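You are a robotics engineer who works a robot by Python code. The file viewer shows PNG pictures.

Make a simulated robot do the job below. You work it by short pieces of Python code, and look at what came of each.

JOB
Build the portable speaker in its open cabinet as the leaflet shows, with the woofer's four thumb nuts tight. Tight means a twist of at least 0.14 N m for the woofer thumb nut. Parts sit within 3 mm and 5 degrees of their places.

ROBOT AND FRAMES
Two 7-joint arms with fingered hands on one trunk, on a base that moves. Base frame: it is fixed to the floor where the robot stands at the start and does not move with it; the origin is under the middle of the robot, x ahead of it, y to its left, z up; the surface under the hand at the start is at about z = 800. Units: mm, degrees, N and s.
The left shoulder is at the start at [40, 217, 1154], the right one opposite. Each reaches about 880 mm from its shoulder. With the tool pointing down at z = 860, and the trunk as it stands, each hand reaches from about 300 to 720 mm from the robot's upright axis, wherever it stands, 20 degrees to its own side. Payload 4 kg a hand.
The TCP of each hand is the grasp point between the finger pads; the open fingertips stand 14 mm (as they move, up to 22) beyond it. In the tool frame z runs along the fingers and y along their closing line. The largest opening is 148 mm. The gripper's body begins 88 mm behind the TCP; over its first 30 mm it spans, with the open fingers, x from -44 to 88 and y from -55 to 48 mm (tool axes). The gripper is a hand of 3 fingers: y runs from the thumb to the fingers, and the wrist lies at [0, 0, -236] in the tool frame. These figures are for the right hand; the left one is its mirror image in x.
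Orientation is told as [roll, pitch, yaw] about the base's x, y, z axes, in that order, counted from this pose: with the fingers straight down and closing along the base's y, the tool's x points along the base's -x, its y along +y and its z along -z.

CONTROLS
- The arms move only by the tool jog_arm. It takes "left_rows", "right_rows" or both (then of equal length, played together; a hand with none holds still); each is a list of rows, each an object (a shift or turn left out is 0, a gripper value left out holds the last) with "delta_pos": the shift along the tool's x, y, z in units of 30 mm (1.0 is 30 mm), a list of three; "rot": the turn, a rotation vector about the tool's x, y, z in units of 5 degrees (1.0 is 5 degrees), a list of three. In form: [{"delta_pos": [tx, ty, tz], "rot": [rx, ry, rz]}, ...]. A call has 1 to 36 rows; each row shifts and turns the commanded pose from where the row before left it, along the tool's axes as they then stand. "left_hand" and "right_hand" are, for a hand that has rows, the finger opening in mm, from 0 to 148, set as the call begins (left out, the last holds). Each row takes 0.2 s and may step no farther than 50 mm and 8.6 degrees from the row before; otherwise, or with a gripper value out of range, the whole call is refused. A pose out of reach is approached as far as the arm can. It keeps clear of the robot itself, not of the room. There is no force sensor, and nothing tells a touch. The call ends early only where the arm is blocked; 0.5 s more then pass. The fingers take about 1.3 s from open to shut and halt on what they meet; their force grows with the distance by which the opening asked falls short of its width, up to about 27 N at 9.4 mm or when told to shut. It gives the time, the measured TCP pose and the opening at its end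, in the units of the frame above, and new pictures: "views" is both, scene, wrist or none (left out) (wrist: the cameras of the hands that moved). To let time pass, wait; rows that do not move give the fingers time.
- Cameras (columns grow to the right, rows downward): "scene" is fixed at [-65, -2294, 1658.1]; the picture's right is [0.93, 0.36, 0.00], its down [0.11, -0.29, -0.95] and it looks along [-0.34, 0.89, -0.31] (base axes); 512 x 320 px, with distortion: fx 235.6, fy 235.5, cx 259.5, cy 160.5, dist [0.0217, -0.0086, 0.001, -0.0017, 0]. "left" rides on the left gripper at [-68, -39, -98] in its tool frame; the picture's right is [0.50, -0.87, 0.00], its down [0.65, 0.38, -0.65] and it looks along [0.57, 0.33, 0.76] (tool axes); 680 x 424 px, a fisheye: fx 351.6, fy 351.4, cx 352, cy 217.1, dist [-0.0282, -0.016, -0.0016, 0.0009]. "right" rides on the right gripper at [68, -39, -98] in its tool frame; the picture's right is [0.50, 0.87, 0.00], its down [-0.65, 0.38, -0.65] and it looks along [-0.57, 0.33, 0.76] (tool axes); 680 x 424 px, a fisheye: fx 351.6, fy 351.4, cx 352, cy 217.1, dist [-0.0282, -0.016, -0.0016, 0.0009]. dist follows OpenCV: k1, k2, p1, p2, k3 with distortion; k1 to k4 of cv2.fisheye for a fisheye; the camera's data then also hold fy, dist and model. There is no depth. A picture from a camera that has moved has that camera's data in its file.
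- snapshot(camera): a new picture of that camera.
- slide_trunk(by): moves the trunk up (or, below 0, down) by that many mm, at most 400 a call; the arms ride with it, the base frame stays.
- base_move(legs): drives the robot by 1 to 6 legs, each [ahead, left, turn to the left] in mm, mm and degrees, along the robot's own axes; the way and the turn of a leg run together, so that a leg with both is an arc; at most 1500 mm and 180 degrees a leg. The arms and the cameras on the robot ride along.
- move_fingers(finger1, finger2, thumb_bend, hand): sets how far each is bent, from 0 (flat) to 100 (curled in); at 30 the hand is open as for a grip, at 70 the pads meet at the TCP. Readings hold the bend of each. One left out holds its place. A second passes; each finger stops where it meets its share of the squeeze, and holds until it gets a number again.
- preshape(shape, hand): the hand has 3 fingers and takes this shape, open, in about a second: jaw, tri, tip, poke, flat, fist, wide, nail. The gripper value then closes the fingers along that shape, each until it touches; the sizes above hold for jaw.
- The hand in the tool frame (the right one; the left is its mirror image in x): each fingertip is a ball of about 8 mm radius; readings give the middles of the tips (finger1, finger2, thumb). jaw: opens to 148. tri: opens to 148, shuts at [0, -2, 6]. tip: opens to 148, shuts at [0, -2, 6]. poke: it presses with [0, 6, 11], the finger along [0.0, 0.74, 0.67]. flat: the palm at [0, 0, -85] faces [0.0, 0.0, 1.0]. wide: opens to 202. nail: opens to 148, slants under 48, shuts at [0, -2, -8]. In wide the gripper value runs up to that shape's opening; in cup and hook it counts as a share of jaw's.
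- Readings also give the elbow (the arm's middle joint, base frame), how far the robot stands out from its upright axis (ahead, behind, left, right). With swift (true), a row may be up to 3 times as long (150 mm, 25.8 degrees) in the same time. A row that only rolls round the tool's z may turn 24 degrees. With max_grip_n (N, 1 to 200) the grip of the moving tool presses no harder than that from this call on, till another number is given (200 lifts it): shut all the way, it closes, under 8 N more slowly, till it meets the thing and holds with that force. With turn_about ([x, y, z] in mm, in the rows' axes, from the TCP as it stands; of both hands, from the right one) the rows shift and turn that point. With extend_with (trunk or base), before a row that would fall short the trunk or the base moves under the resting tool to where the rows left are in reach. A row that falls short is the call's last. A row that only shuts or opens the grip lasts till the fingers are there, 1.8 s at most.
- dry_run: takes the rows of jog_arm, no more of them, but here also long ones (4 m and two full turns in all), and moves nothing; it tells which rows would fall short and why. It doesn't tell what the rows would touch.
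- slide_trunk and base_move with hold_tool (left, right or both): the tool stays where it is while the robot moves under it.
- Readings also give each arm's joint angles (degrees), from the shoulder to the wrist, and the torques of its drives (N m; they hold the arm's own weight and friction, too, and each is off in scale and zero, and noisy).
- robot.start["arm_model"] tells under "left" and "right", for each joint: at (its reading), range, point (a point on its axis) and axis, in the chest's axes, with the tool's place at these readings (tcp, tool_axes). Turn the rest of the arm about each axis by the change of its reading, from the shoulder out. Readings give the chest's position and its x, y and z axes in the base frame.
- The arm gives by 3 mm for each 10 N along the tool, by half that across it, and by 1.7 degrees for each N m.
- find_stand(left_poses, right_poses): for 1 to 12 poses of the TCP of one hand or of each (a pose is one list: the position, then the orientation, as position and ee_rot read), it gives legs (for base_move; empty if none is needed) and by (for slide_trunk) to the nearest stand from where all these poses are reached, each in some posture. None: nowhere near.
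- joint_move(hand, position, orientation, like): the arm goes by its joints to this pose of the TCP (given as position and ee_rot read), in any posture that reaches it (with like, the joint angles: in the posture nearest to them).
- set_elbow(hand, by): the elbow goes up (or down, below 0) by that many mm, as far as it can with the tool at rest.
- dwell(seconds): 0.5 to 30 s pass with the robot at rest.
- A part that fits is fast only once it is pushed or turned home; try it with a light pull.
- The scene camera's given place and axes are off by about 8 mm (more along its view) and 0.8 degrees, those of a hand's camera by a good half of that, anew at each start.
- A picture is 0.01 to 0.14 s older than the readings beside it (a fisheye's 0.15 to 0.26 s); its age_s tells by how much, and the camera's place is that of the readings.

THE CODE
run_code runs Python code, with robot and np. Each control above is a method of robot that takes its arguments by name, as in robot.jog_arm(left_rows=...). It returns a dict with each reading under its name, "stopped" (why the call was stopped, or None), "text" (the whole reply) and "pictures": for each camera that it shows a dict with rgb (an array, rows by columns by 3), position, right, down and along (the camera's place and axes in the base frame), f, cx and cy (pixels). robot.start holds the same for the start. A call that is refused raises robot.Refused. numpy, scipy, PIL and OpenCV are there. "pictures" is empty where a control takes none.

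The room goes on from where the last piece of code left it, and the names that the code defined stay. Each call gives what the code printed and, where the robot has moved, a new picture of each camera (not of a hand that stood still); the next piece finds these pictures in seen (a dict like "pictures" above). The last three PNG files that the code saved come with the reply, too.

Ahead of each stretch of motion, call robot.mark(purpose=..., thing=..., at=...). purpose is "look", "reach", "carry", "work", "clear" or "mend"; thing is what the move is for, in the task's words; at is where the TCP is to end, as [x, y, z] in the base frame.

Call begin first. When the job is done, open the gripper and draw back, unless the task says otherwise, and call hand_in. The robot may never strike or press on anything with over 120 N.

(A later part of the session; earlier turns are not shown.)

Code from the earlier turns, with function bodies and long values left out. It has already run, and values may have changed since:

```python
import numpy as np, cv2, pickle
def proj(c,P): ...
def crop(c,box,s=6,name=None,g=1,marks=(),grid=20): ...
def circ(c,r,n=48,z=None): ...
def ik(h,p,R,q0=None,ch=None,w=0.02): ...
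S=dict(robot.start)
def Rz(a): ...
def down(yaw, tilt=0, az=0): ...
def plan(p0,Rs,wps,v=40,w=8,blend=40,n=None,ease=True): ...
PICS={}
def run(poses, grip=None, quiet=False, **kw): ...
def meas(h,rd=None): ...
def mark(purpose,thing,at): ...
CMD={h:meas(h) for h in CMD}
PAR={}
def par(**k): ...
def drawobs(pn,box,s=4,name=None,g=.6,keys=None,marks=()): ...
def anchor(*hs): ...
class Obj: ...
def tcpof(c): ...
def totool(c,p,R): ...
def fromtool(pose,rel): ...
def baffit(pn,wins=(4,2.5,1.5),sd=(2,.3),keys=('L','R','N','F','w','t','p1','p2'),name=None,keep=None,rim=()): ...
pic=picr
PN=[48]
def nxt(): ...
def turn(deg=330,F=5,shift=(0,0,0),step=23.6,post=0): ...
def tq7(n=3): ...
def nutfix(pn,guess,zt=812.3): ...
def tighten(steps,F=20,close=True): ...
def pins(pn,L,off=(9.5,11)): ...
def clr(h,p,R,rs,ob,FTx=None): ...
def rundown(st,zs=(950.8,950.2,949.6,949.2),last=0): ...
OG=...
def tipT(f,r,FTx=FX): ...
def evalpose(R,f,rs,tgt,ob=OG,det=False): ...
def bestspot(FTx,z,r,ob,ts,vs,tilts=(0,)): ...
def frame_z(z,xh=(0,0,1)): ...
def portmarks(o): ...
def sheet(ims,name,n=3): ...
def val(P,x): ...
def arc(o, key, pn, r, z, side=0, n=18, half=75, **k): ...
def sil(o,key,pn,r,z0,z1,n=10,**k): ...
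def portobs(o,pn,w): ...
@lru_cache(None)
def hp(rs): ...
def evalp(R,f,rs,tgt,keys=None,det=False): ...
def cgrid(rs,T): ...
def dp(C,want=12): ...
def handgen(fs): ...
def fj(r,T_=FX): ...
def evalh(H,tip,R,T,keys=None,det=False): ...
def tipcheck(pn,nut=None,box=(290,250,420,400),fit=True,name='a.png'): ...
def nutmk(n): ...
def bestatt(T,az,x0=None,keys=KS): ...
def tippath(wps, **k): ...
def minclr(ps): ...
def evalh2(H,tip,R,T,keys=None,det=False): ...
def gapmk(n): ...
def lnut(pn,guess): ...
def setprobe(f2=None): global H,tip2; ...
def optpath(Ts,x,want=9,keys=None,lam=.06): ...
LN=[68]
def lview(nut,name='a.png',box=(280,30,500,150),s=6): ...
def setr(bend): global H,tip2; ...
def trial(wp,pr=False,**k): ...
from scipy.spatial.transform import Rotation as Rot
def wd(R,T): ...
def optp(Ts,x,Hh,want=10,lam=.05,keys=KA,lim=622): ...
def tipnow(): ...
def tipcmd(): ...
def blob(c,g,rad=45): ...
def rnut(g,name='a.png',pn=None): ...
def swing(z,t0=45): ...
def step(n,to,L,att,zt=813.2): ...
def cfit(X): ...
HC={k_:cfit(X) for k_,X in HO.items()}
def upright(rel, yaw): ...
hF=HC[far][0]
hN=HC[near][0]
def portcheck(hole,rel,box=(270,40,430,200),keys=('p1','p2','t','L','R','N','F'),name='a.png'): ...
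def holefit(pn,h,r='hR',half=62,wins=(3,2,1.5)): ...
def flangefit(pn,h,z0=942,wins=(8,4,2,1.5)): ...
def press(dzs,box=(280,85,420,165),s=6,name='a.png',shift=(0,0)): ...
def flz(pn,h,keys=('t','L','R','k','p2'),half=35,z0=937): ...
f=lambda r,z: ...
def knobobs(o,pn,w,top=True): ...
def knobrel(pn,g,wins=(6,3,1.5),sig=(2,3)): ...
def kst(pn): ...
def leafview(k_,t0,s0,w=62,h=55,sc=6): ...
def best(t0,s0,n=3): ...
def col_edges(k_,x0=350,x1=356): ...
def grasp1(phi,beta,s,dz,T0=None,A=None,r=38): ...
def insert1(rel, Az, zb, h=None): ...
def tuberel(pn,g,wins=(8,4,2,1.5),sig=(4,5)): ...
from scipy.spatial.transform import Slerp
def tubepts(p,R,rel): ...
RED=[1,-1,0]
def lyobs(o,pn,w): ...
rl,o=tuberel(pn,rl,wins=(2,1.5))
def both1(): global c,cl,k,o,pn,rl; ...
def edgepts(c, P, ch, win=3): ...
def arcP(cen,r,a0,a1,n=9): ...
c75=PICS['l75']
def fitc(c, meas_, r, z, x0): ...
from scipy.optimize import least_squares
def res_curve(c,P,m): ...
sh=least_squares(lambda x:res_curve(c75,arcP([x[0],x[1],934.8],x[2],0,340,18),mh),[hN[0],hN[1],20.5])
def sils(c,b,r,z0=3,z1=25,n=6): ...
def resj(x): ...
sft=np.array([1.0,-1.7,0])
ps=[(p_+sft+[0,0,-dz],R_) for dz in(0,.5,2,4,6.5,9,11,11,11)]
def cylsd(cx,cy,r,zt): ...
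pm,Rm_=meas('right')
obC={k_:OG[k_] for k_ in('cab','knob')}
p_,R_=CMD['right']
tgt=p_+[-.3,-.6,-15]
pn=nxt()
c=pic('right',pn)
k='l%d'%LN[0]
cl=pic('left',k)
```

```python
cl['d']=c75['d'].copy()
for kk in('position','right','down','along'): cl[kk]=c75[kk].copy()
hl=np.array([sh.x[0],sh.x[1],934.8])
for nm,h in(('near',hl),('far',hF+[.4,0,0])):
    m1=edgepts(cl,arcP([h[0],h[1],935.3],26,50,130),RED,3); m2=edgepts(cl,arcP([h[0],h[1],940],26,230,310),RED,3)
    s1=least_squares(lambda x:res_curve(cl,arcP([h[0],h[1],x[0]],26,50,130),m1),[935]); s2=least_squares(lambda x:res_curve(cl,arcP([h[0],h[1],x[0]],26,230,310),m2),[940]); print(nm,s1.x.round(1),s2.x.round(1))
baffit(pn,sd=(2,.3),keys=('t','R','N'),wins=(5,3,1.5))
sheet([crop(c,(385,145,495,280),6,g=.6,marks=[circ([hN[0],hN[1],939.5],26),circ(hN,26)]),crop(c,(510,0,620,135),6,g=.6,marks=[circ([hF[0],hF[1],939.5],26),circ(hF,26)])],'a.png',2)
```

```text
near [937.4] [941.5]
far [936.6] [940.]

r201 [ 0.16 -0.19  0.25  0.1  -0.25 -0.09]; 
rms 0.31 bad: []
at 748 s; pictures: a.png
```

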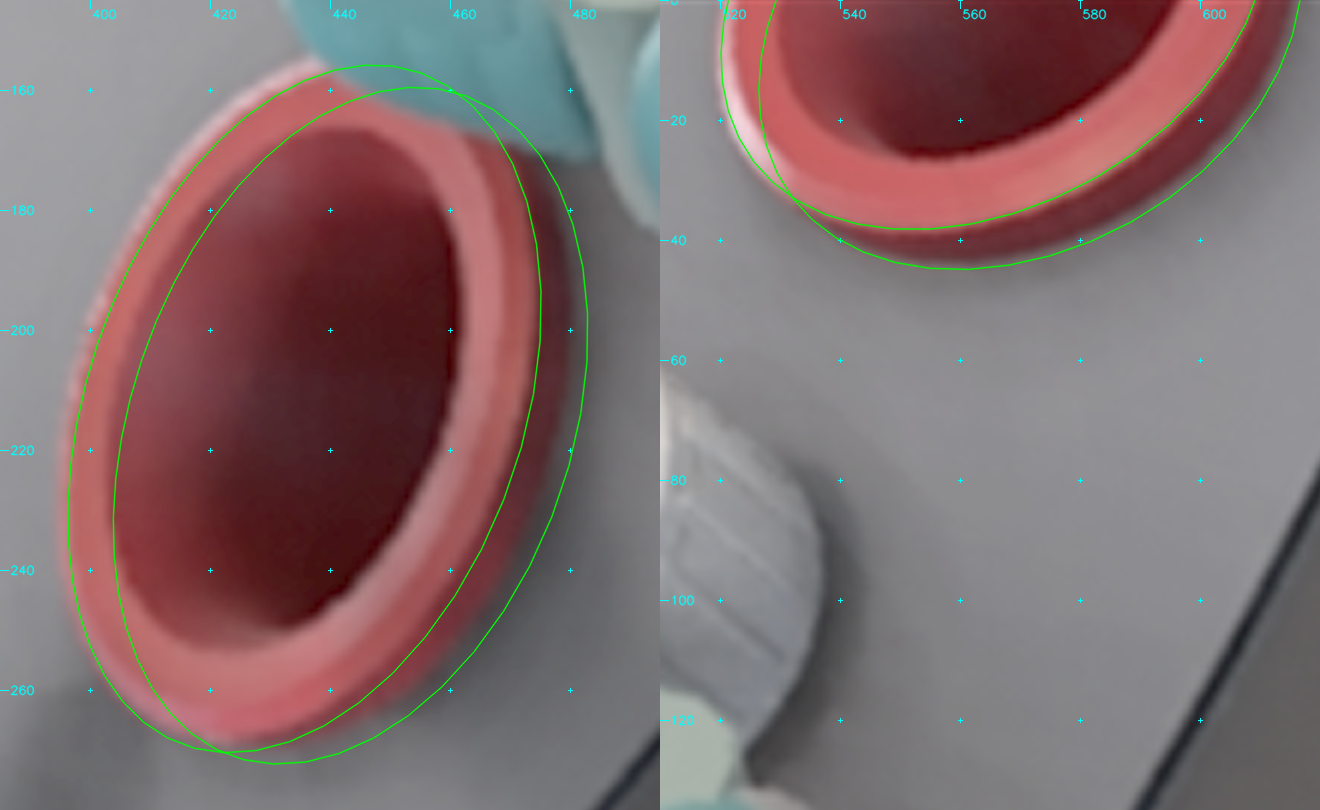

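```python
mark('work','port tube (press home)',[hN[0],hN[1],952])
anchor('right'); p_,R_=CMD['right']; Rn=down(155); pu=np.array([hN[0],hN[1]+.5,961.])
ps=plan(p_,R_,[(np.array([468,55,996.]),Slerp([0,1],Rot.from_matrix([R_,Rn]))(.3).as_matrix()),(pu+[0,0,18],Rn),(pu,Rn)],v=12,w=7.5,blend=8)
q=np.array(S['right_joint angles'])
for i,(p,R) in enumerate(ps):
    r_=ik('right',p,R,q); q=r_[0]
    if i%2==0 or i==len(ps)-1: print(p.round(0),np.round(q),r_[1],clr('right',p,R,(40,)*3 if i<4 else (24,)*3,obC)[0])
r=run({'right':ps+[ps[-1]]*2},{'right':30})
pn=nxt(); c=pic('right',pn); baffit(pn,sd=(2,.15),keys=('t','R','N'),wins=(4,2,1.5)); print(tcpof(c)[0].round(1)); crop(c,(240,70,460,270),4,g=.7,name='a.png')
```

```text
[471.  57. 983.] [ 46.  75. -64. 120. -35.  41. -99.] 0.0 (5.5, 'knob', 'f10')
[469.  56. 990.] [ 60.  77. -70. 125. -58.  41. -69.] 0.0 (13.4, 'knob', 'f10')
[469.  56. 992.] [ 72.  74. -73. 129. -83.  53. -42.] 0.0 (29.2, 'knob', 'f10')
[469.  58. 991.] [ 83.  67. -76. 131. -98.  70. -28.] 0.0 (30.0, 'knob', 'f10')
[470.  61. 986.] [  92.   58.  -82.  130. -107.   86.  -21.] 0.0 (29.4, 'knob', 'f10')
[471.  64. 980.] [  98.   48.  -89.  127. -112.   99.  -18.] 0.0 (27.6, 'knob', 'f10')
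[471.  66. 972.] [ 102.   40.  -94.  124. -114.  106.  -16.] 0.0 (22.8, 'cab', 'f10')
[471.  66. 961.] [ 101.   40.  -95.  124. -115.  106.  -16.] 0.0 (12.0, 'cab', 'f10')
right [470.7  65.3 962.7] [  0.2  -0.1 155.3] err [-0.7 -0.2  1.7] [-0.1  0.2  0.3] w 29.6 bend [62.0, 62.0, 62.0] tips [[19.8, 11.1, 5.7], [-19.8, 12.0, 5.4], [-0.2, -23.4, 5.9]] 
  q [102.7, 40.8, -96.2, 125.3, -113.8, 104.4, -14.6] tq [11.32, -1.38, 6.02, -0.61, -0.19, -0.24, -0.05]
clock 751.8 chest [  81.7  227.8 1149.8]

r202 [-0.73 -0.84 -0.21  0.   -0.13 -0.05]; 
rms 0.45 bad: []
[469.8  64.4 962.3]
at 752 s; pictures: scene, right, a.png
```

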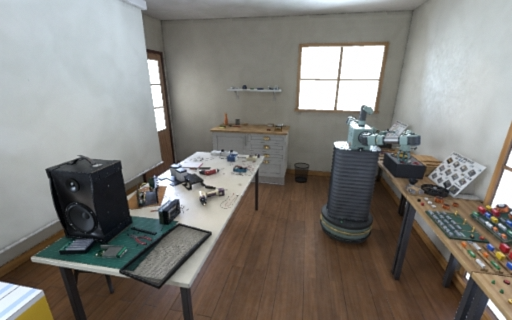

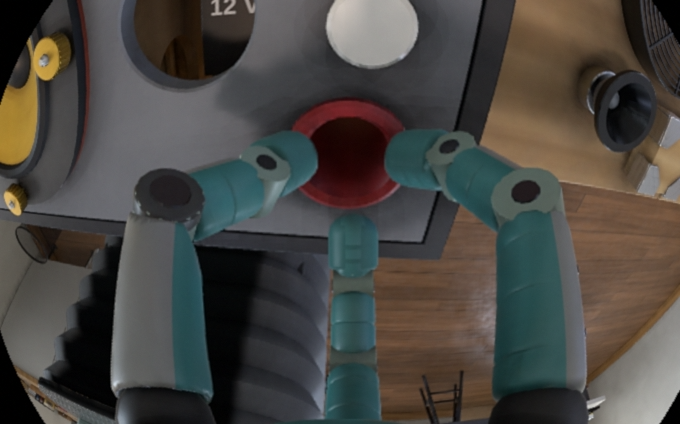

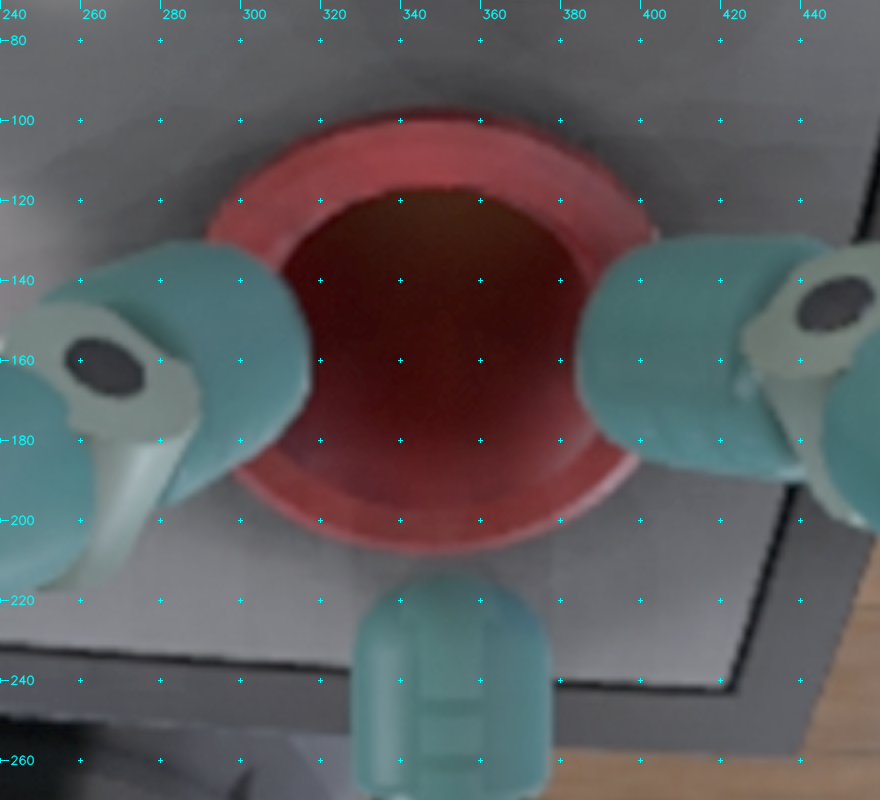

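```python
def lpic():
    k='l%d'%LN[0]; LN[0]+=1; cl=pic('left',k); cl['d']=c75['d'].copy()
    for kk in('position','right','down','along'): cl[kk]=c75[kk].copy()
    return k,cl
def lport(cl):
    out=[]
    for h in(hl,hF+[.4,0,0]):
        m1=edgepts(cl,arcP([h[0],h[1],936],26,50,130,13),RED,2.5); out.append(least_squares(lambda x:res_curve(cl,arcP([h[0],h[1],x[0]],26,50,130,13),m1),[935]).x[0])
    return np.round(out,2)
print(lport(PICS['l78']) if 'l78' in PICS else None,lport(lpic()[1]))
for dz,sf in((13,(1.2,.5)),(6,(0,0)),(6,(0,0))):
    pn=press([dz],shift=sf); k,cl=lpic(); print(lport(cl))
crop(cl,(425,180,502,240),12,g=.7,name='a.png')
```

```text
[937.36 936.56] [936.78 936.64]
r203 cmd [472.6  66.1 948. ] tcp [472.   67.2 954.2] tq [8.2, -2.38, 3.64, -0.52] [[19.4, 12.3, 5.8], [-19.8, 12.0, 5.4], [0.5, -22.2, 5.7]] None
[937.23 937.05]
r204 cmd [472.6  66.1 942. ] tcp [471.7  67.  953.8] tq [2.78, -2.68, 0.87, 0.5] [[19.0, 11.9, 5.5], [-19.5, 11.3, 5.1], [0.1, -21.8, 5.3]] None
[937.08 936.73]
r205 cmd [472.6  66.1 936. ] tcp [474.3  70.6 953.1] tq [0.17, 0.43, -5.29, 0.1] [[17.0, 10.2, 4.8], [-16.8, 8.9, 4.6], [0.0, -18.7, 3.4]] None
[936.91 936.53]
at 756 s; pictures: scene, right, a.png
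```

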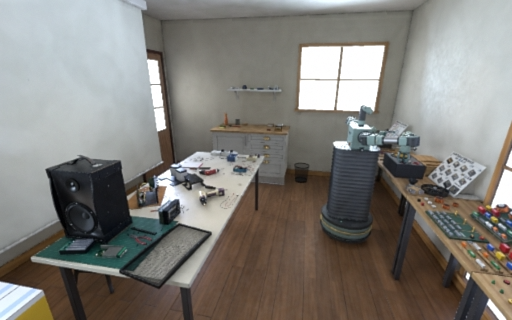

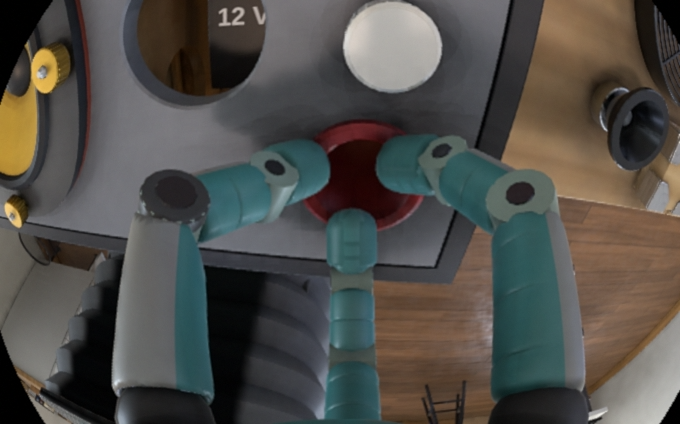

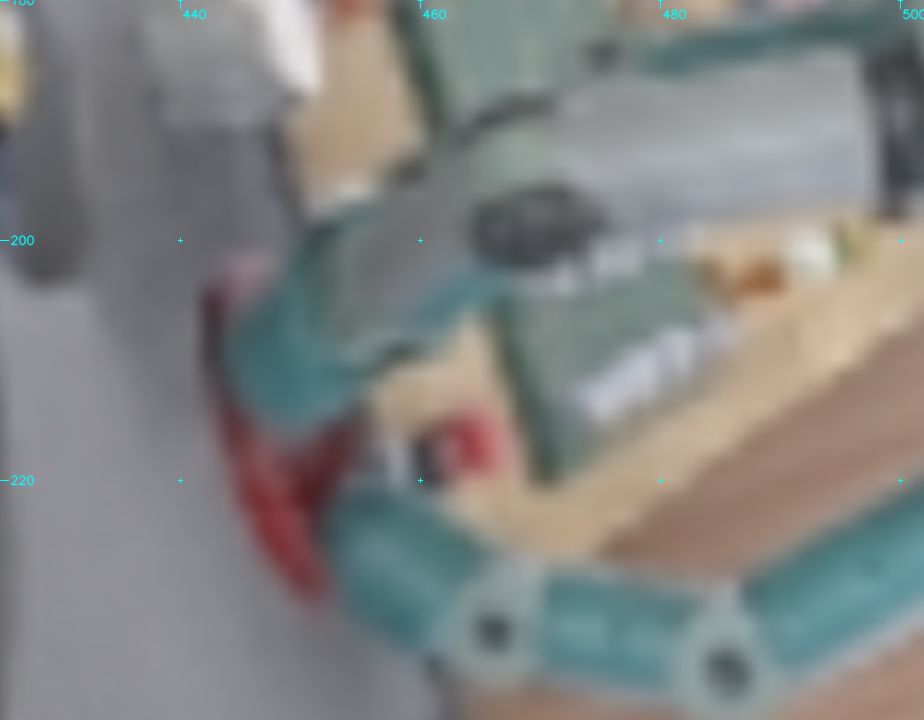

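```python
g=np.array([500,-160,855.]); L=[]
for k_,c_ in PICS.items():
    if k_[0]!='r' or int(k_[1:])<120: continue
    u=np.ravel(proj(c_,g)); d_=g-c_['position']
    if d_@c_['along']>0 and 50<u[0]<630 and 50<u[1]<380: L.append((round(np.linalg.norm(d_)),k_,u.round(0).tolist()))
L.sort(); print(L[:20])
ims=[]
for k_ in('r197','r195','r202','r189','r184','r122'):
    c_=PICS[k_]; u=np.ravel(proj(c_,g-[0,0,20])); x0,y0=int(np.clip(u[0]-80,0,520)),int(np.clip(u[1]-80,0,264)); ims.append(crop(c_,(x0,y0,x0+160,y0+160),3.3,g=.6,grid=20,marks=[circ(g,37),circ(g-[0,0,52],19)]))
sheet(ims,'a.png',3)
```

```text
[(250, 'r197', [606.0, 219.0]), (254, 'r123', [616.0, 102.0]), (262, 'r194', [625.0, 273.0]), (272, 'r122', [600.0, 53.0]), (305, 'r181', [64.0, 115.0]), (305, 'r182', [64.0, 117.0]), (306, 'r185', [67.0, 117.0]), (306, 'r190', [68.0, 119.0]), (306, 'r193', [66.0, 120.0]), (307, 'r183', [66.0, 115.0]), (308, 'r191', [67.0, 117.0]), (310, 'r184', [71.0, 111.0]), (312, 'r192', [70.0, 112.0]), (317, 'r187', [78.0, 108.0]), (317, 'r188', [78.0, 108.0]), (317, 'r189', [79.0, 108.0]), (322, 'r186', [84.0, 105.0]), (527, 'r132', [61.0, 283.0]), (527, 'r136', [59.0, 283.0]), (528, 'r131', [60.0, 283.0])]
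at 756 s; pictures: a.png
```

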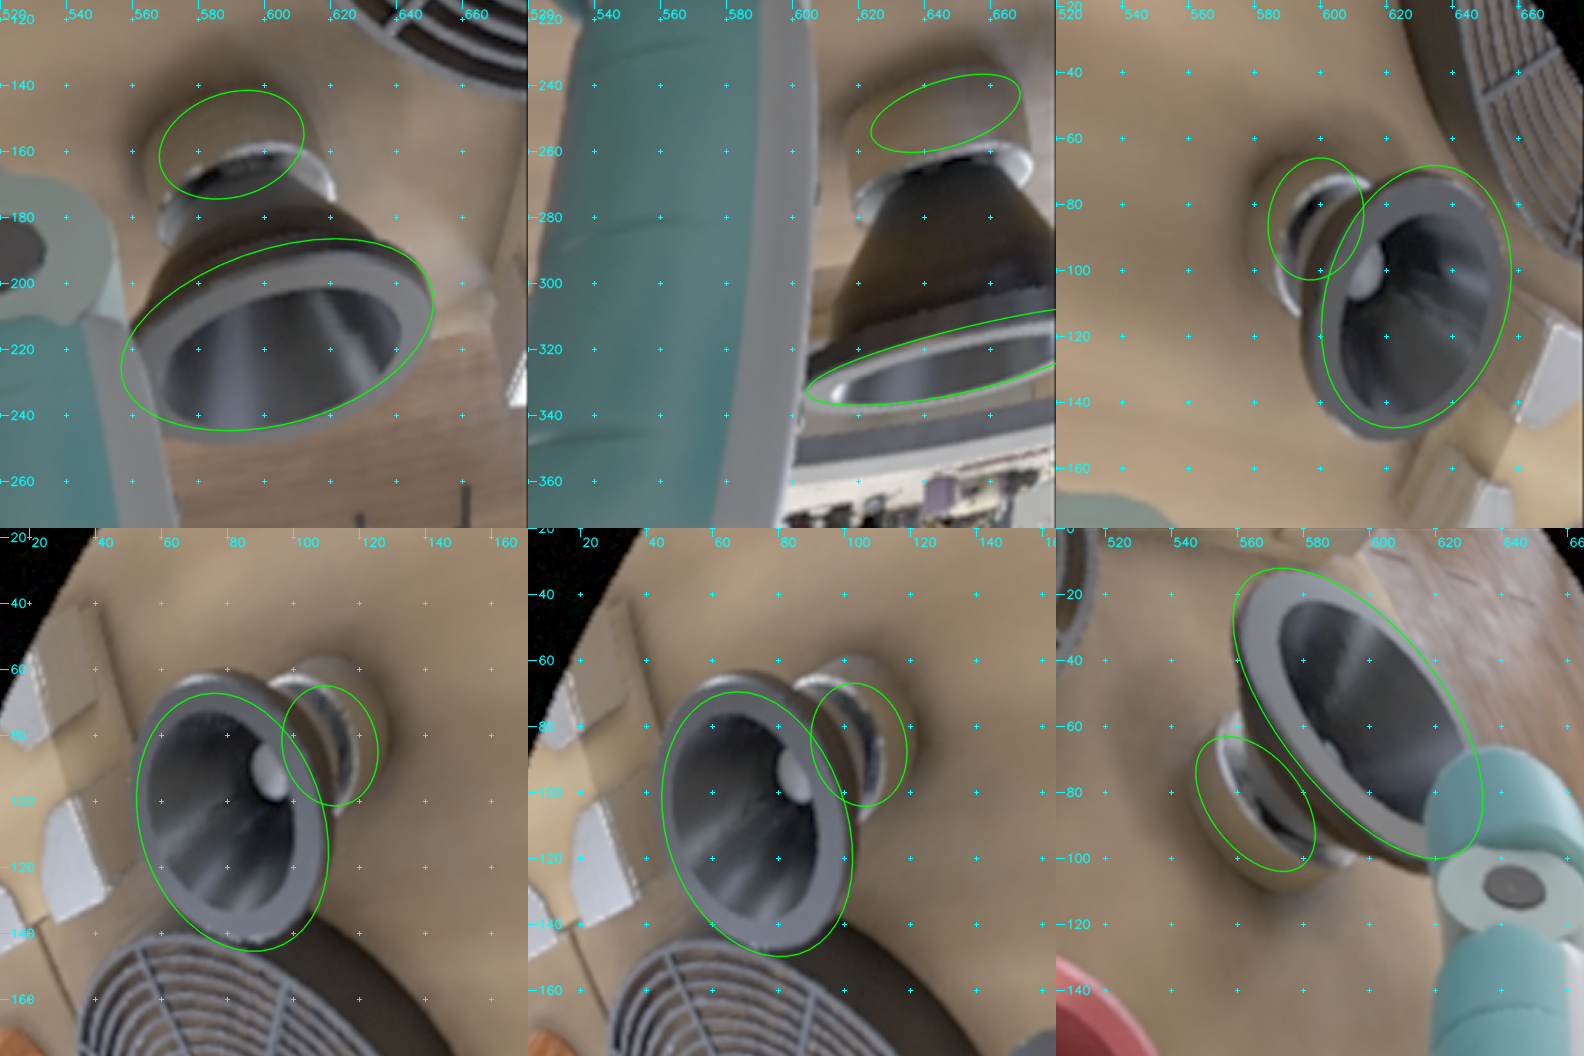

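```python
mark('reach','tweeter',[497,-159,856])
p_,R_=CMD['right']; p1=np.array([472,65,968.]); run({'right':plan(p_,R_,[(p1,R_)],n=3,ease=False)},quiet=True)
ps=plan(p1,R_,[(np.array([474,45,992.]),R_),(np.array([490,-95,985.]),down(151)),(np.array([497,-159,940.]),down(150)),(np.array([497,-159,903.]),down(150))],v=26,w=6,blend=30)
obD={k_:OG[k_] for k_ in('cab','knob','grille','block','tweeter')}
print([clr('right',p,R,(min(57,23+11*(i+1)),)*3,obD)[0] for i,(p,R) in enumerate(ps)])
r=run({'right':ps+[ps[-1]]*2},{'right':98})
pn=nxt(); c=pic('right',pn)
par(twR=(36,2),twT=(5,1.5),twRi=(27,2),twM=(23,2))
TW=Obj('tw1',[497,-159,857],np.eye(3),sig=(6,.01)); par(tw1_z=(857,2))
def twobs(o,pn,w,inner=True):
    k=dict(win=w,thr=2); arc(o,'ff',pn,'twR',0,-1,half=80,**k); arc(o,'fn',pn,'twR',lambda P:-P['twT'],1,half=70,**k)
    if inner: arc(o,'in',pn,'twRi',0,0,**k)
for w_ in(9,5,3,1.5):
    twobs(TW,pn,w_)
    if w_<6:
        for k_ in('r197','r189','r202'): twobs(TW,k_,w_)
    TW.fit(extra=('twR','twT','twRi'))
print(TW.pose()[0].round(1),[round(PAR[k_],2) for k_ in('twR','twT','twRi')],tcpof(c)[0].round(1))
drawobs(pn,(250,20,450,230),4.5,g=.6,name='a.png')
```

```text
[(25.4, 'cab', 'f10'), (31.0, 'knob', 'th0'), (26.8, 'knob', 'th0'), (22.9, 'knob', 'th0'), (28.6, 'knob', 'th0'), (39.1, 'cab', 'th0'), (45.3, 'cab', 'th0'), (57.3, 'cab', 'th0'), (70.4, 'cab', 'th0'), (84.9, 'cab', 'th0'), (74.2, 'tweeter', 'f10'), (58.4, 'tweeter', 'f10'), (43.3, 'tweeter', 'f10'), (35.6, 'tweeter', 'f10')]
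right [ 495.9 -159.4  904.8] [  0.1   0.1 149.9] err [-1.1 -0.4  1.8] [-0.1 -0.  -0.1] w 97.5 bend [43.0, 44.0, 45.0] tips [[49.2, 29.0, 6.2], [-49.0, 27.4, 5.5], [0.2, -56.6, 5.7]] 
  q [102.6, 69.4, -108.3, 112.9, -119.0, 99.0, -47.9] tq [8.18, -2.33, 6.36, 0.99, -0.06, -0.17, 0.06]
clock 761.1 chest [  83.3  226.2 1152.7]
[ 496.1 -159.1  856.7] [np.float64(37.37), np.float64(1.11), np.float64(28.71)] [ 495.9 -160.2  905.2]
at 761 s; pictures: scene, right, a.png
```

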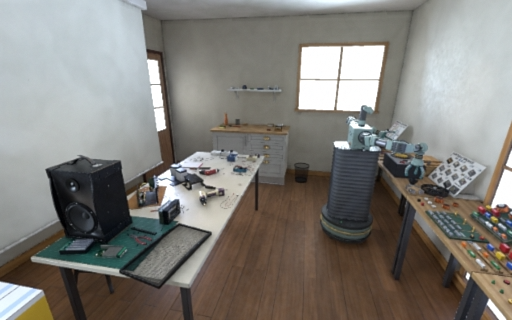

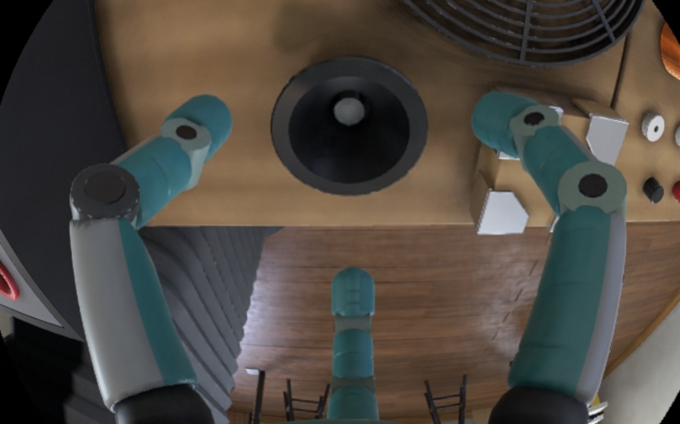

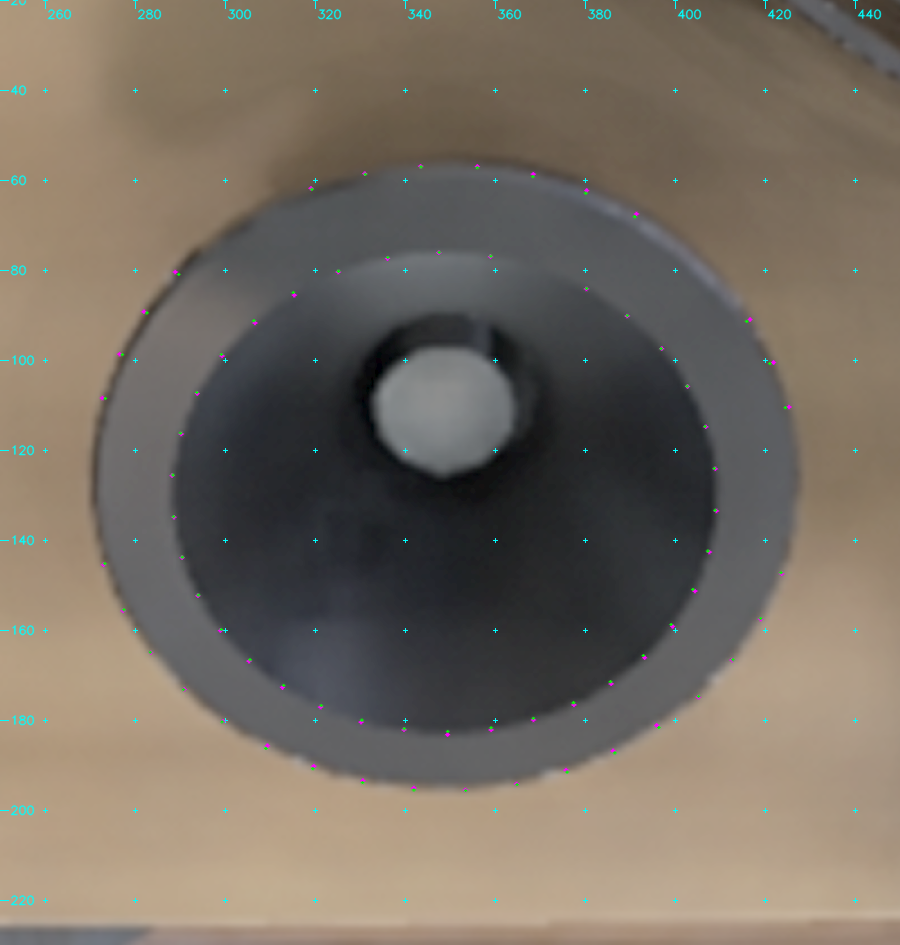

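```python
p_,R_=CMD['right']; tgt=p_+[.1,.8,0]; tgt[2]=855.8
run({'right':plan(p_,R_,[(tgt,R_)],n=5)+[(tgt,R_)]},quiet=True); print(meas('right')[0].round(1))
r=run({'right':[CMD['right']]},{'right':0},max_grip_n=12,quiet=True); print(S['right_grip_width'],S['right_fingertips'],meas('right')[0].round(1)); zg=meas('right')[0][2]
hT=HC['t'][0]; mark('carry','tweeter',[hT[0],hT[1],950])
p_,R_=CMD['right']; ps=plan(p_,R_,[(p_+[0,0,40],R_)],n=4); run({'right':ps+[ps[-1]]},quiet=True); print(S['right_grip_width'],S['right_fingertips'])
pn=nxt(); c=pic('right',pn); par(twT=(3,2))
def twrel(pn,g,wins=(8,4,2,1.5),sig=(3,3)):
    c=PICS[pn]; o=Obj('w_'+pn,*fromtool(tcpof(c),g),sig=sig)
    for w_ in wins: twobs(o,pn,w_); o.fit()
    rl=totool(c,*o.pose()); print(rl[0].round(1),rl[1][:,2].round(3)); return rl
relT=twrel(pn,(np.array([0,0,zg-856.7]),down(150).T)); drawobs(pn,(210,70,490,310),3.6,g=.6,name='a.png')
```

```text
[ 494.7 -158.1  856.5]
69.7 [[38.2, 21.9, 6.5], [-37.7, 21.5, 6.4], [-0.8, -41.8, 5.5]] [ 494.8 -158.   856.2]
69.7 [[37.3, 21.9, 6.0], [-37.7, 21.5, 6.4], [-0.8, -41.8, 5.5]]
[1.5 0.4 0.5] [ 0.022 -0.003 -1.   ]
at 766 s; pictures: scene, right, a.png
```

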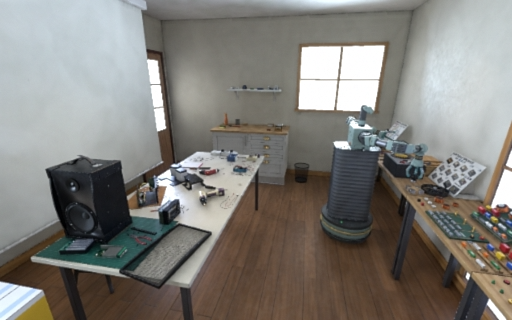

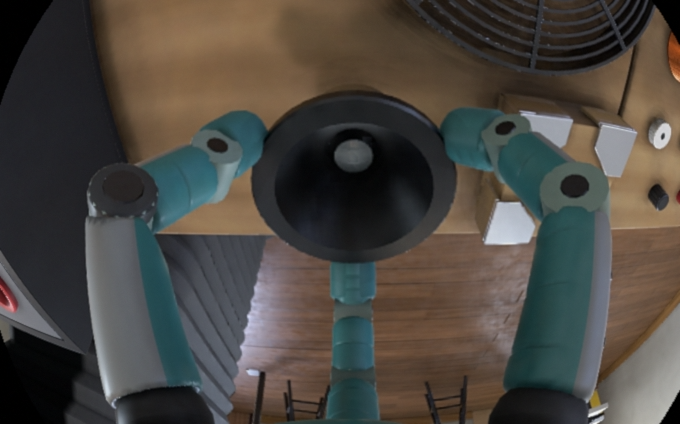

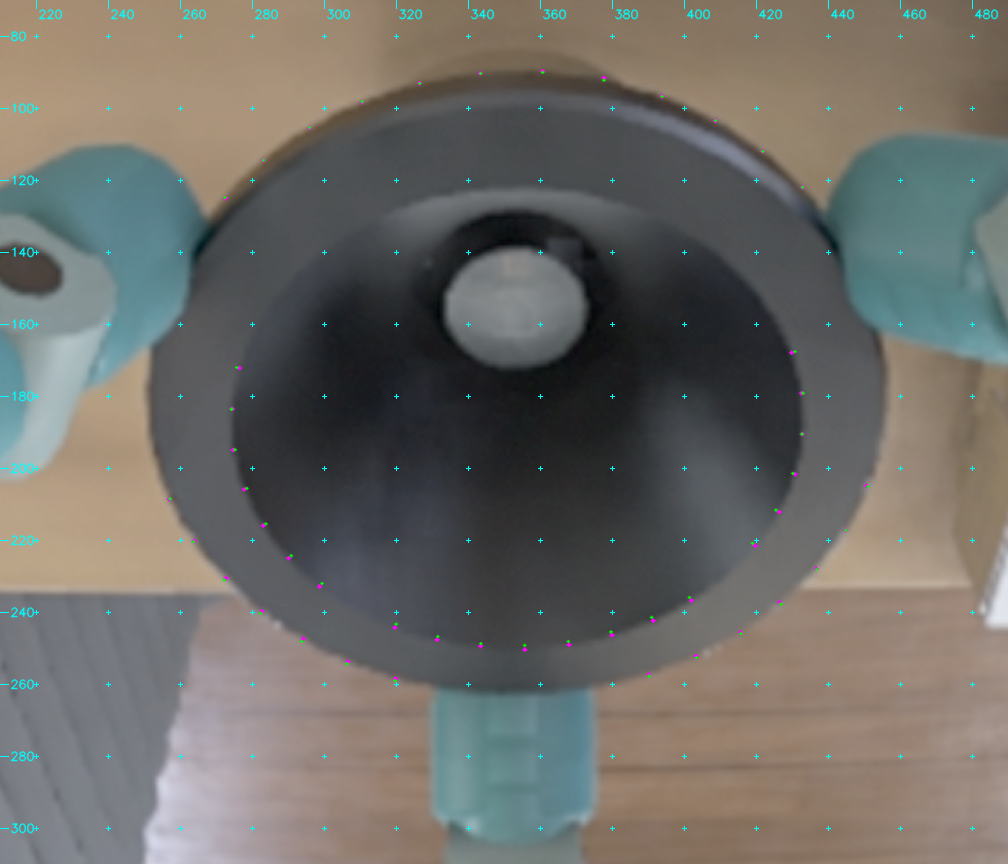

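```python
anchor('right'); p_,R_=CMD['right']; Rw_=down(150); RT=np.array([.8,.4,.5]); off=Rw_@RT; pt=np.array([hT[0]-off[0],hT[1]-off[1],996.])
ps=plan(p_,R_,[(np.array([500,-120,1010.]),Rw_),(np.array([510,0,1030.]),Rw_),(np.array([pt[0]-2,pt[1]-8,1030.]),Rw_),(pt,Rw_)],v=28,w=5,blend=28)
def mag(p): return p+np.array([[23*np.cos(a),23*np.sin(a),-54] for a in np.radians(np.arange(0,360,30))])
print([min((round(float(OG[k_](mag(p)).min())),k_) for k_ in('cab','knob','woof')) for p,R in ps])
r=run({'right':ps+[ps[-1]]*2})
pn=nxt(); c=pic('right',pn); baffit(pn,sd=(2,.15),keys=('R','N','F'),wins=(4,2,1.5)); relT=twrel(pn,relT,wins=(3,1.5)); pw,Rw=fromtool(tcpof(c),relT); print(tcpof(c)[0].round(1),(pw-hT).round(1))
crop(c,(210,40,490,310),3.6,g=.6,marks=[circ(hT,30.4),circ(pw-[0,0,54],23)],name='a.png')
```

```text
[(141, 'cab'), (135, 'cab'), (127, 'cab'), (119, 'cab'), (109, 'cab'), (94, 'cab'), (71, 'cab'), (51, 'cab'), (39, 'cab'), (34, 'knob'), (20, 'knob'), (20, 'knob'), (20, 'knob'), (21, 'knob'), (29, 'knob'), (16, 'cab'), (7, 'cab')]
right [529.7 131.5 995.6] [  0.2  -0.2 150.3] err [ 0.4 -3.2 -0.4] [-0.1  0.3  0.3] w 69.8 bend [51.0, 51.0, 51.0] tips [[37.7, 22.2, 7.0], [-37.7, 21.5, 6.4], [-0.8, -41.8, 5.5]] 
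  q [104.5, 28.0, -94.3, 107.6, -111.2, 107.4, -15.8] tq [14.43, -0.17, 7.13, -1.24, -0.11, -0.13, -0.05]
clock 771.0 chest [  83.3  227.9 1151.6]

r208 [-0.84 -0.38 -0.23  0.06  0.05  0.12]; 
rms 0.28 bad: []
[ 2.  0. -0.] [ 0.008 -0.008 -1.   ]
[529.2 131.7 995.5] [ 1.  -3.3 60.7]
at 771 s; pictures: scene, right, a.png
```

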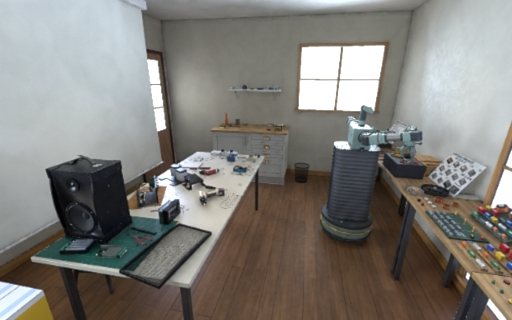

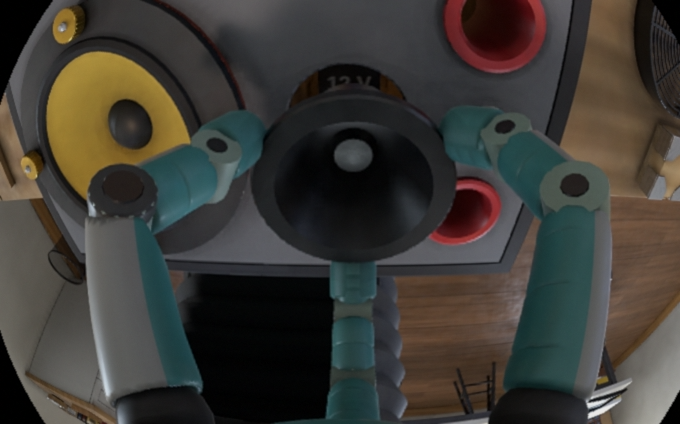

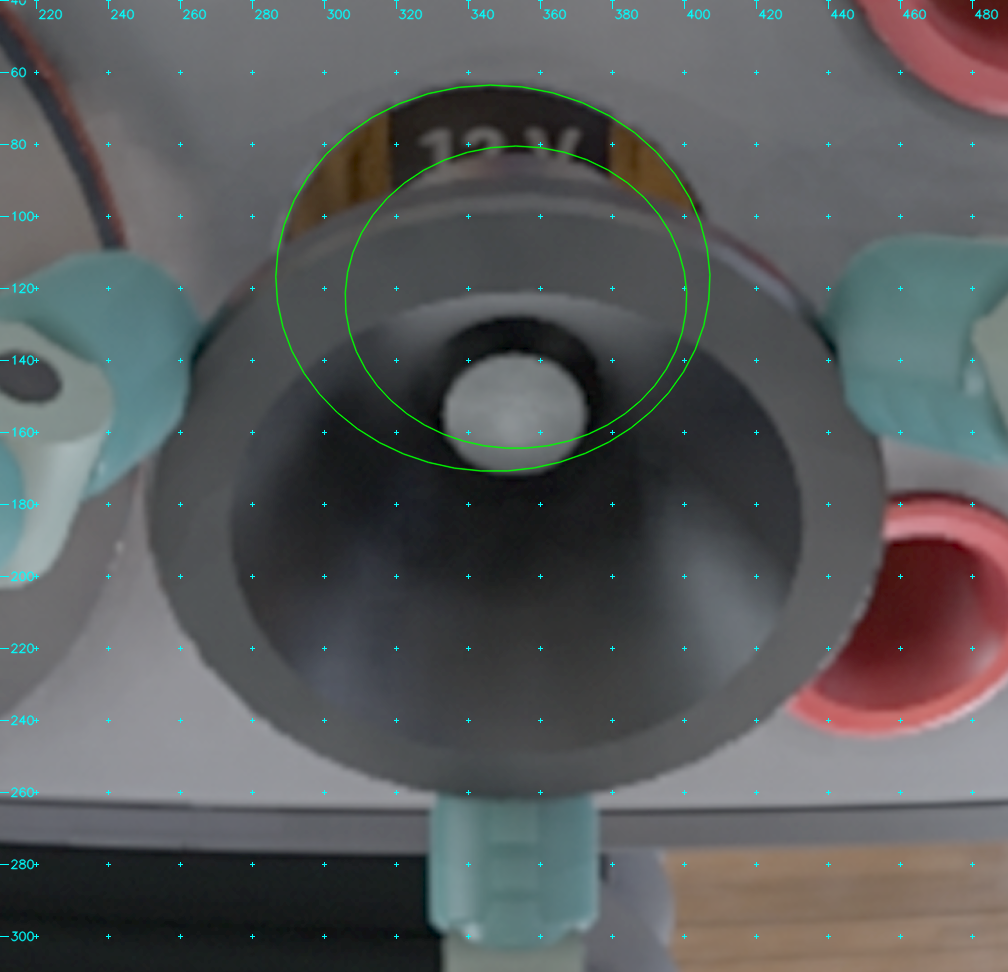

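```python
p_,R_=CMD['right']; t1=p_+[-.5,2.4,-10]; Rn=down(145); tgt=np.array([t1[0],t1[1],951.5])
ps=plan(p_,R_,[(t1,R_),(tgt,Rn)],v=9,w=3,blend=4); r=run({'right':ps+[ps[-1]]})
pn=nxt(); c=pic('right',pn); baffit(pn,sd=(2,.15),keys=('R','N','F'),wins=(4,2,1.5)); relT=twrel(pn,relT,wins=(3,1.5)); pw,Rw=fromtool(tcpof(c),relT); print(tcpof(c)[0].round(1),(pw-hT).round(1))
crop(c,(210,40,490,310),3.6,g=.6,marks=[circ(hT,30.4)],name='a.png')
```

```text
right [529.4 134.4 952.4] [  0.3   0.  145.4] err [ 0.5 -2.8  0.9] [-0.2  0.2  0.4] w 70.3 bend [51.0, 52.0, 51.0] tips [[37.9, 21.4, 5.9], [-36.9, 21.2, 4.6], [0.3, -42.9, 5.8]] 
  q [99.4, 27.8, -95.5, 109.4, -115.3, 104.3, -7.5] tq [13.12, -0.72, 6.55, 0.04, 0.29, 0.16, 0.03]
clock 772.9 chest [  83.5  228.2 1151.6]

r209 [-0.39 -0.93  0.54  0.08 -0.03  0.1 ]; 
rms 0.24 bad: []
[ 1.4  0.1 -0.1] [ 0.003  0.026 -1.   ]
[527.9 133.8 952.8] [-0.9 -1.1 18.1]
at 773 s; pictures: scene, right, a.png
```

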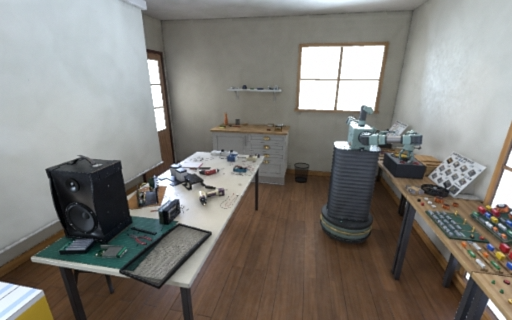

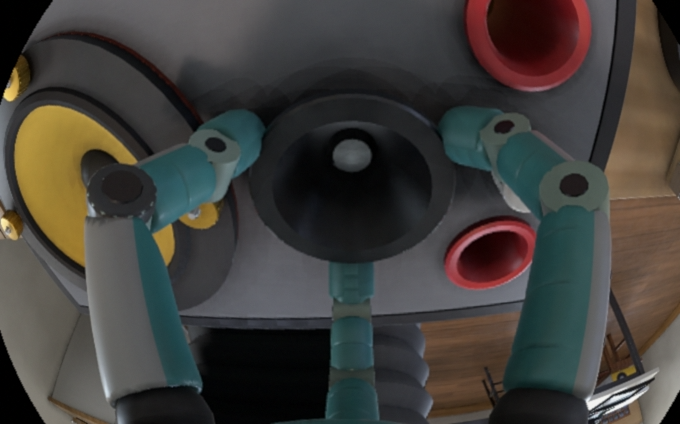

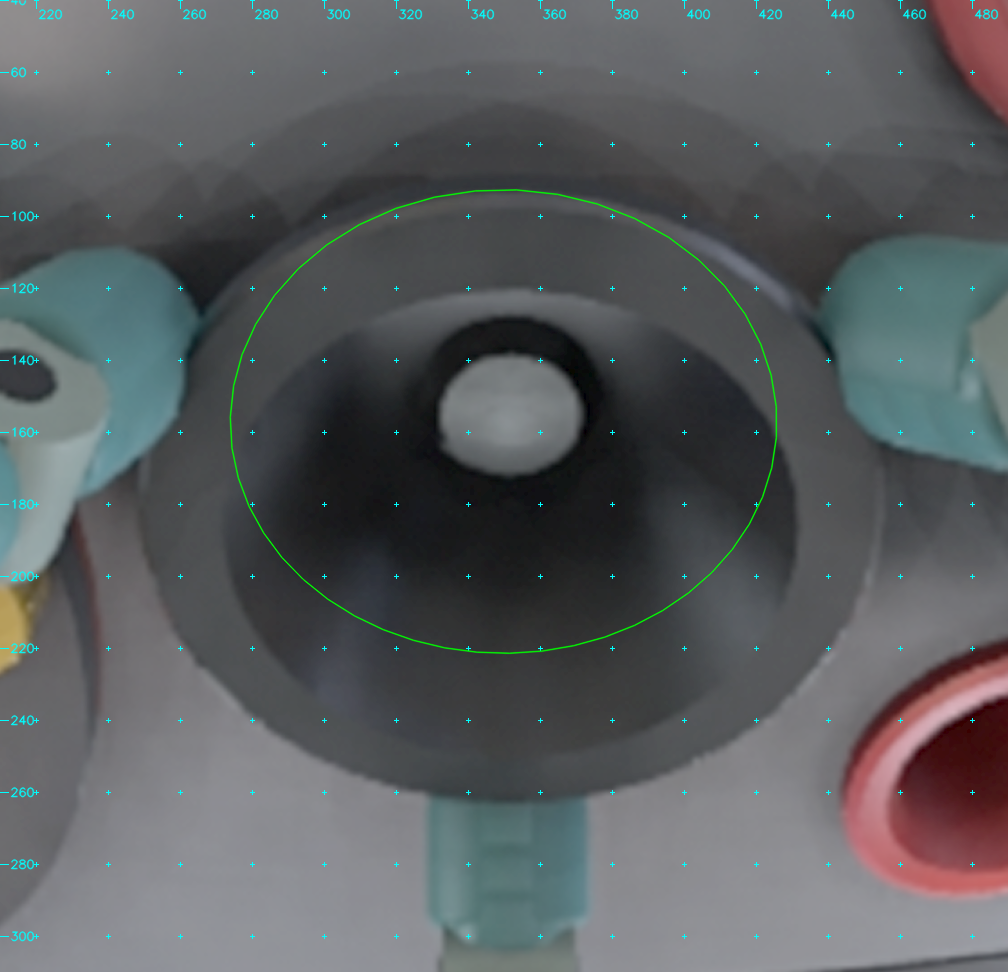

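```python
p_,R_=CMD['right']; tgt=p_+[.3,.6,-2]
run({'right':[(tgt,R_)]*2},quiet=True); run({'right':[(tgt,R_)]*4},{'right':83},quiet=True,max_grip_n=200); print(S['right_fingertips'],meas('right')[0].round(1))
pn=nxt(); c=pic('right',pn); baffit(pn,sd=(2,.15),keys=('R','N','F'),wins=(4,2,1.5))
p1,R1=tcpof(c); rT=twrel(pn,totool(c,hT+[0,0,6],np.eye(3)),wins=(6,3,1.5),sig=(4,1.5)); pw,Rw=fromtool(tcpof(c),rT); print(p1.round(1),(pw-hT).round(1),Rw[:,2].round(3))
k,cl=lpic(); sheet([drawobs(pn,(230,60,470,280),3.4,g=.6),crop(cl,(400,150,470,225),10,g=.7)],'a.png',2)
```

```text
[[42.9, 24.6, 5.1], [-43.5, 25.2, 6.2], [0.2, -48.4, 5.9]] [528.2 135.2 950.5]

r210 [-0.28  0.33 -0.84  0.04 -0.02  0.07]; 
rms 0.26 bad: []
[ 1.2 -0.6  7.6] [-0.007  0.009 -1.   ]
[528.  134.7 949.7] [-0.7  0.5  7.2] [-0.008 -0.001  1.   ]
at 775 s; pictures: scene, right, a.png
```

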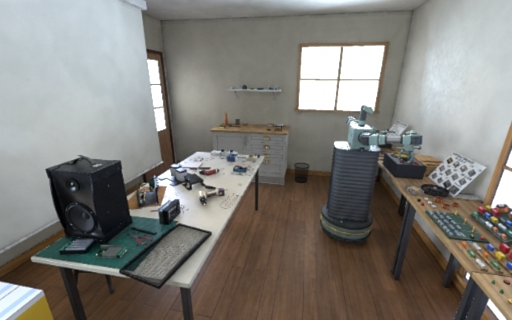

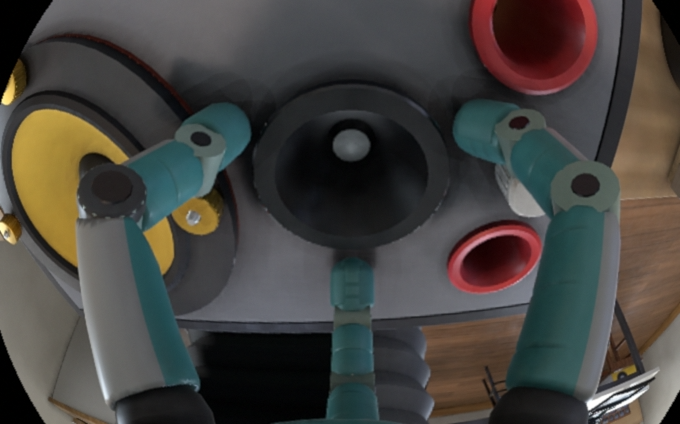

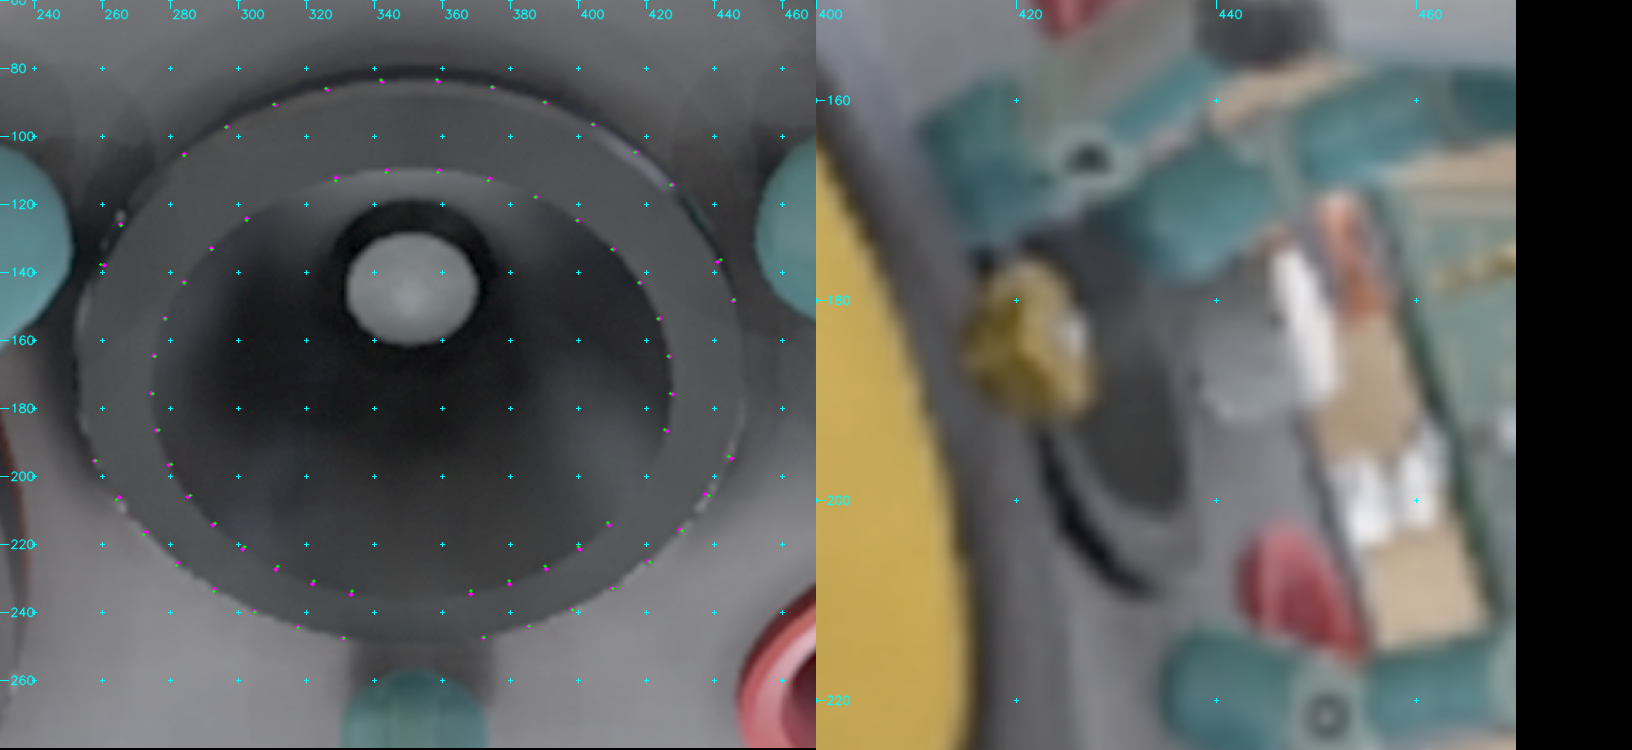

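```python
mark('work','tweeter (press home)',[hT[0],hT[1],953])
p_,R_=CMD['right']; pu=p_+[1.2,-.8,0]; pu[2]=960
run({'right':plan(p_,R_,[(pu,R_)],n=2)},quiet=True); run({'right':[(pu,R_)]*3},{'right':52},quiet=True); print(S['right_fingertips'],meas('right')[0].round(1))
def twz(pn):
    c=PICS[pn]; baffit(pn,sd=(2,.15),keys=('R','N','F'),wins=(3,1.5)); o=Obj('w_'+pn,hT+[0,0,7],np.eye(3),sig=(3,.5))
    for w_ in(4,2,1.5): arc(o,'in',pn,'twRi',0,0,win=w_,thr=2); arc(o,'ff',pn,'twR',0,-1,half=80,win=w_,thr=2); o.fit()
    print(pn,(o.pose()[0]-hT).round(1),tcpof(c)[0].round(1))
pn=nxt(); pic('right',pn); twz(pn)
pn=press([12,21],box=(230,60,470,280),s=3); twz('r%d'%(PN[0]-2)); twz(pn)
```

```text
[[28.1, 16.9, 6.4], [-27.8, 16.1, 6.2], [-0.5, -33.4, 5.6]] [529.1 134.3 960.1]

r211 [ 0.09 -0.72 -0.68  0.06 -0.01  0.09]; 
rms 0.2 bad: []
r211 [-0.6  0.7  7. ] [529.4 133.4 959.3]
r212 cmd [530.4 136.9 948. ] tcp [528.7 135.2 954.8] tq [7.3, -1.17, 2.17, 0.13] [[28.8, 17.2, 4.7], [-29.1, 17.6, 5.5], [-0.5, -33.4, 5.6]] None
r213 cmd [530.4 136.9 939. ] tcp [530.  133.6 955.5] tq [0.16, -2.72, -3.81, 1.4] [[29.1, 17.5, 6.2], [-29.0, 17.0, 4.9], [0.1, -34.8, 6.1]] None

r212 [ 0.38 -0.45  0.09 -0.04  0.02 -0.03]; 
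rms 0.22 bad: []
r212 [-0.2 -0.1  6.2] [529.5 134.4 954.9]

r213 [ 0.22  0.71  0.05  0.11 -0.03  0.09]; 
rms 0.26 bad: []
r213 [0.1 0.2 6.5] [529.4 134.3 955.2]
at 780 s; pictures: scene, right, a.png
```

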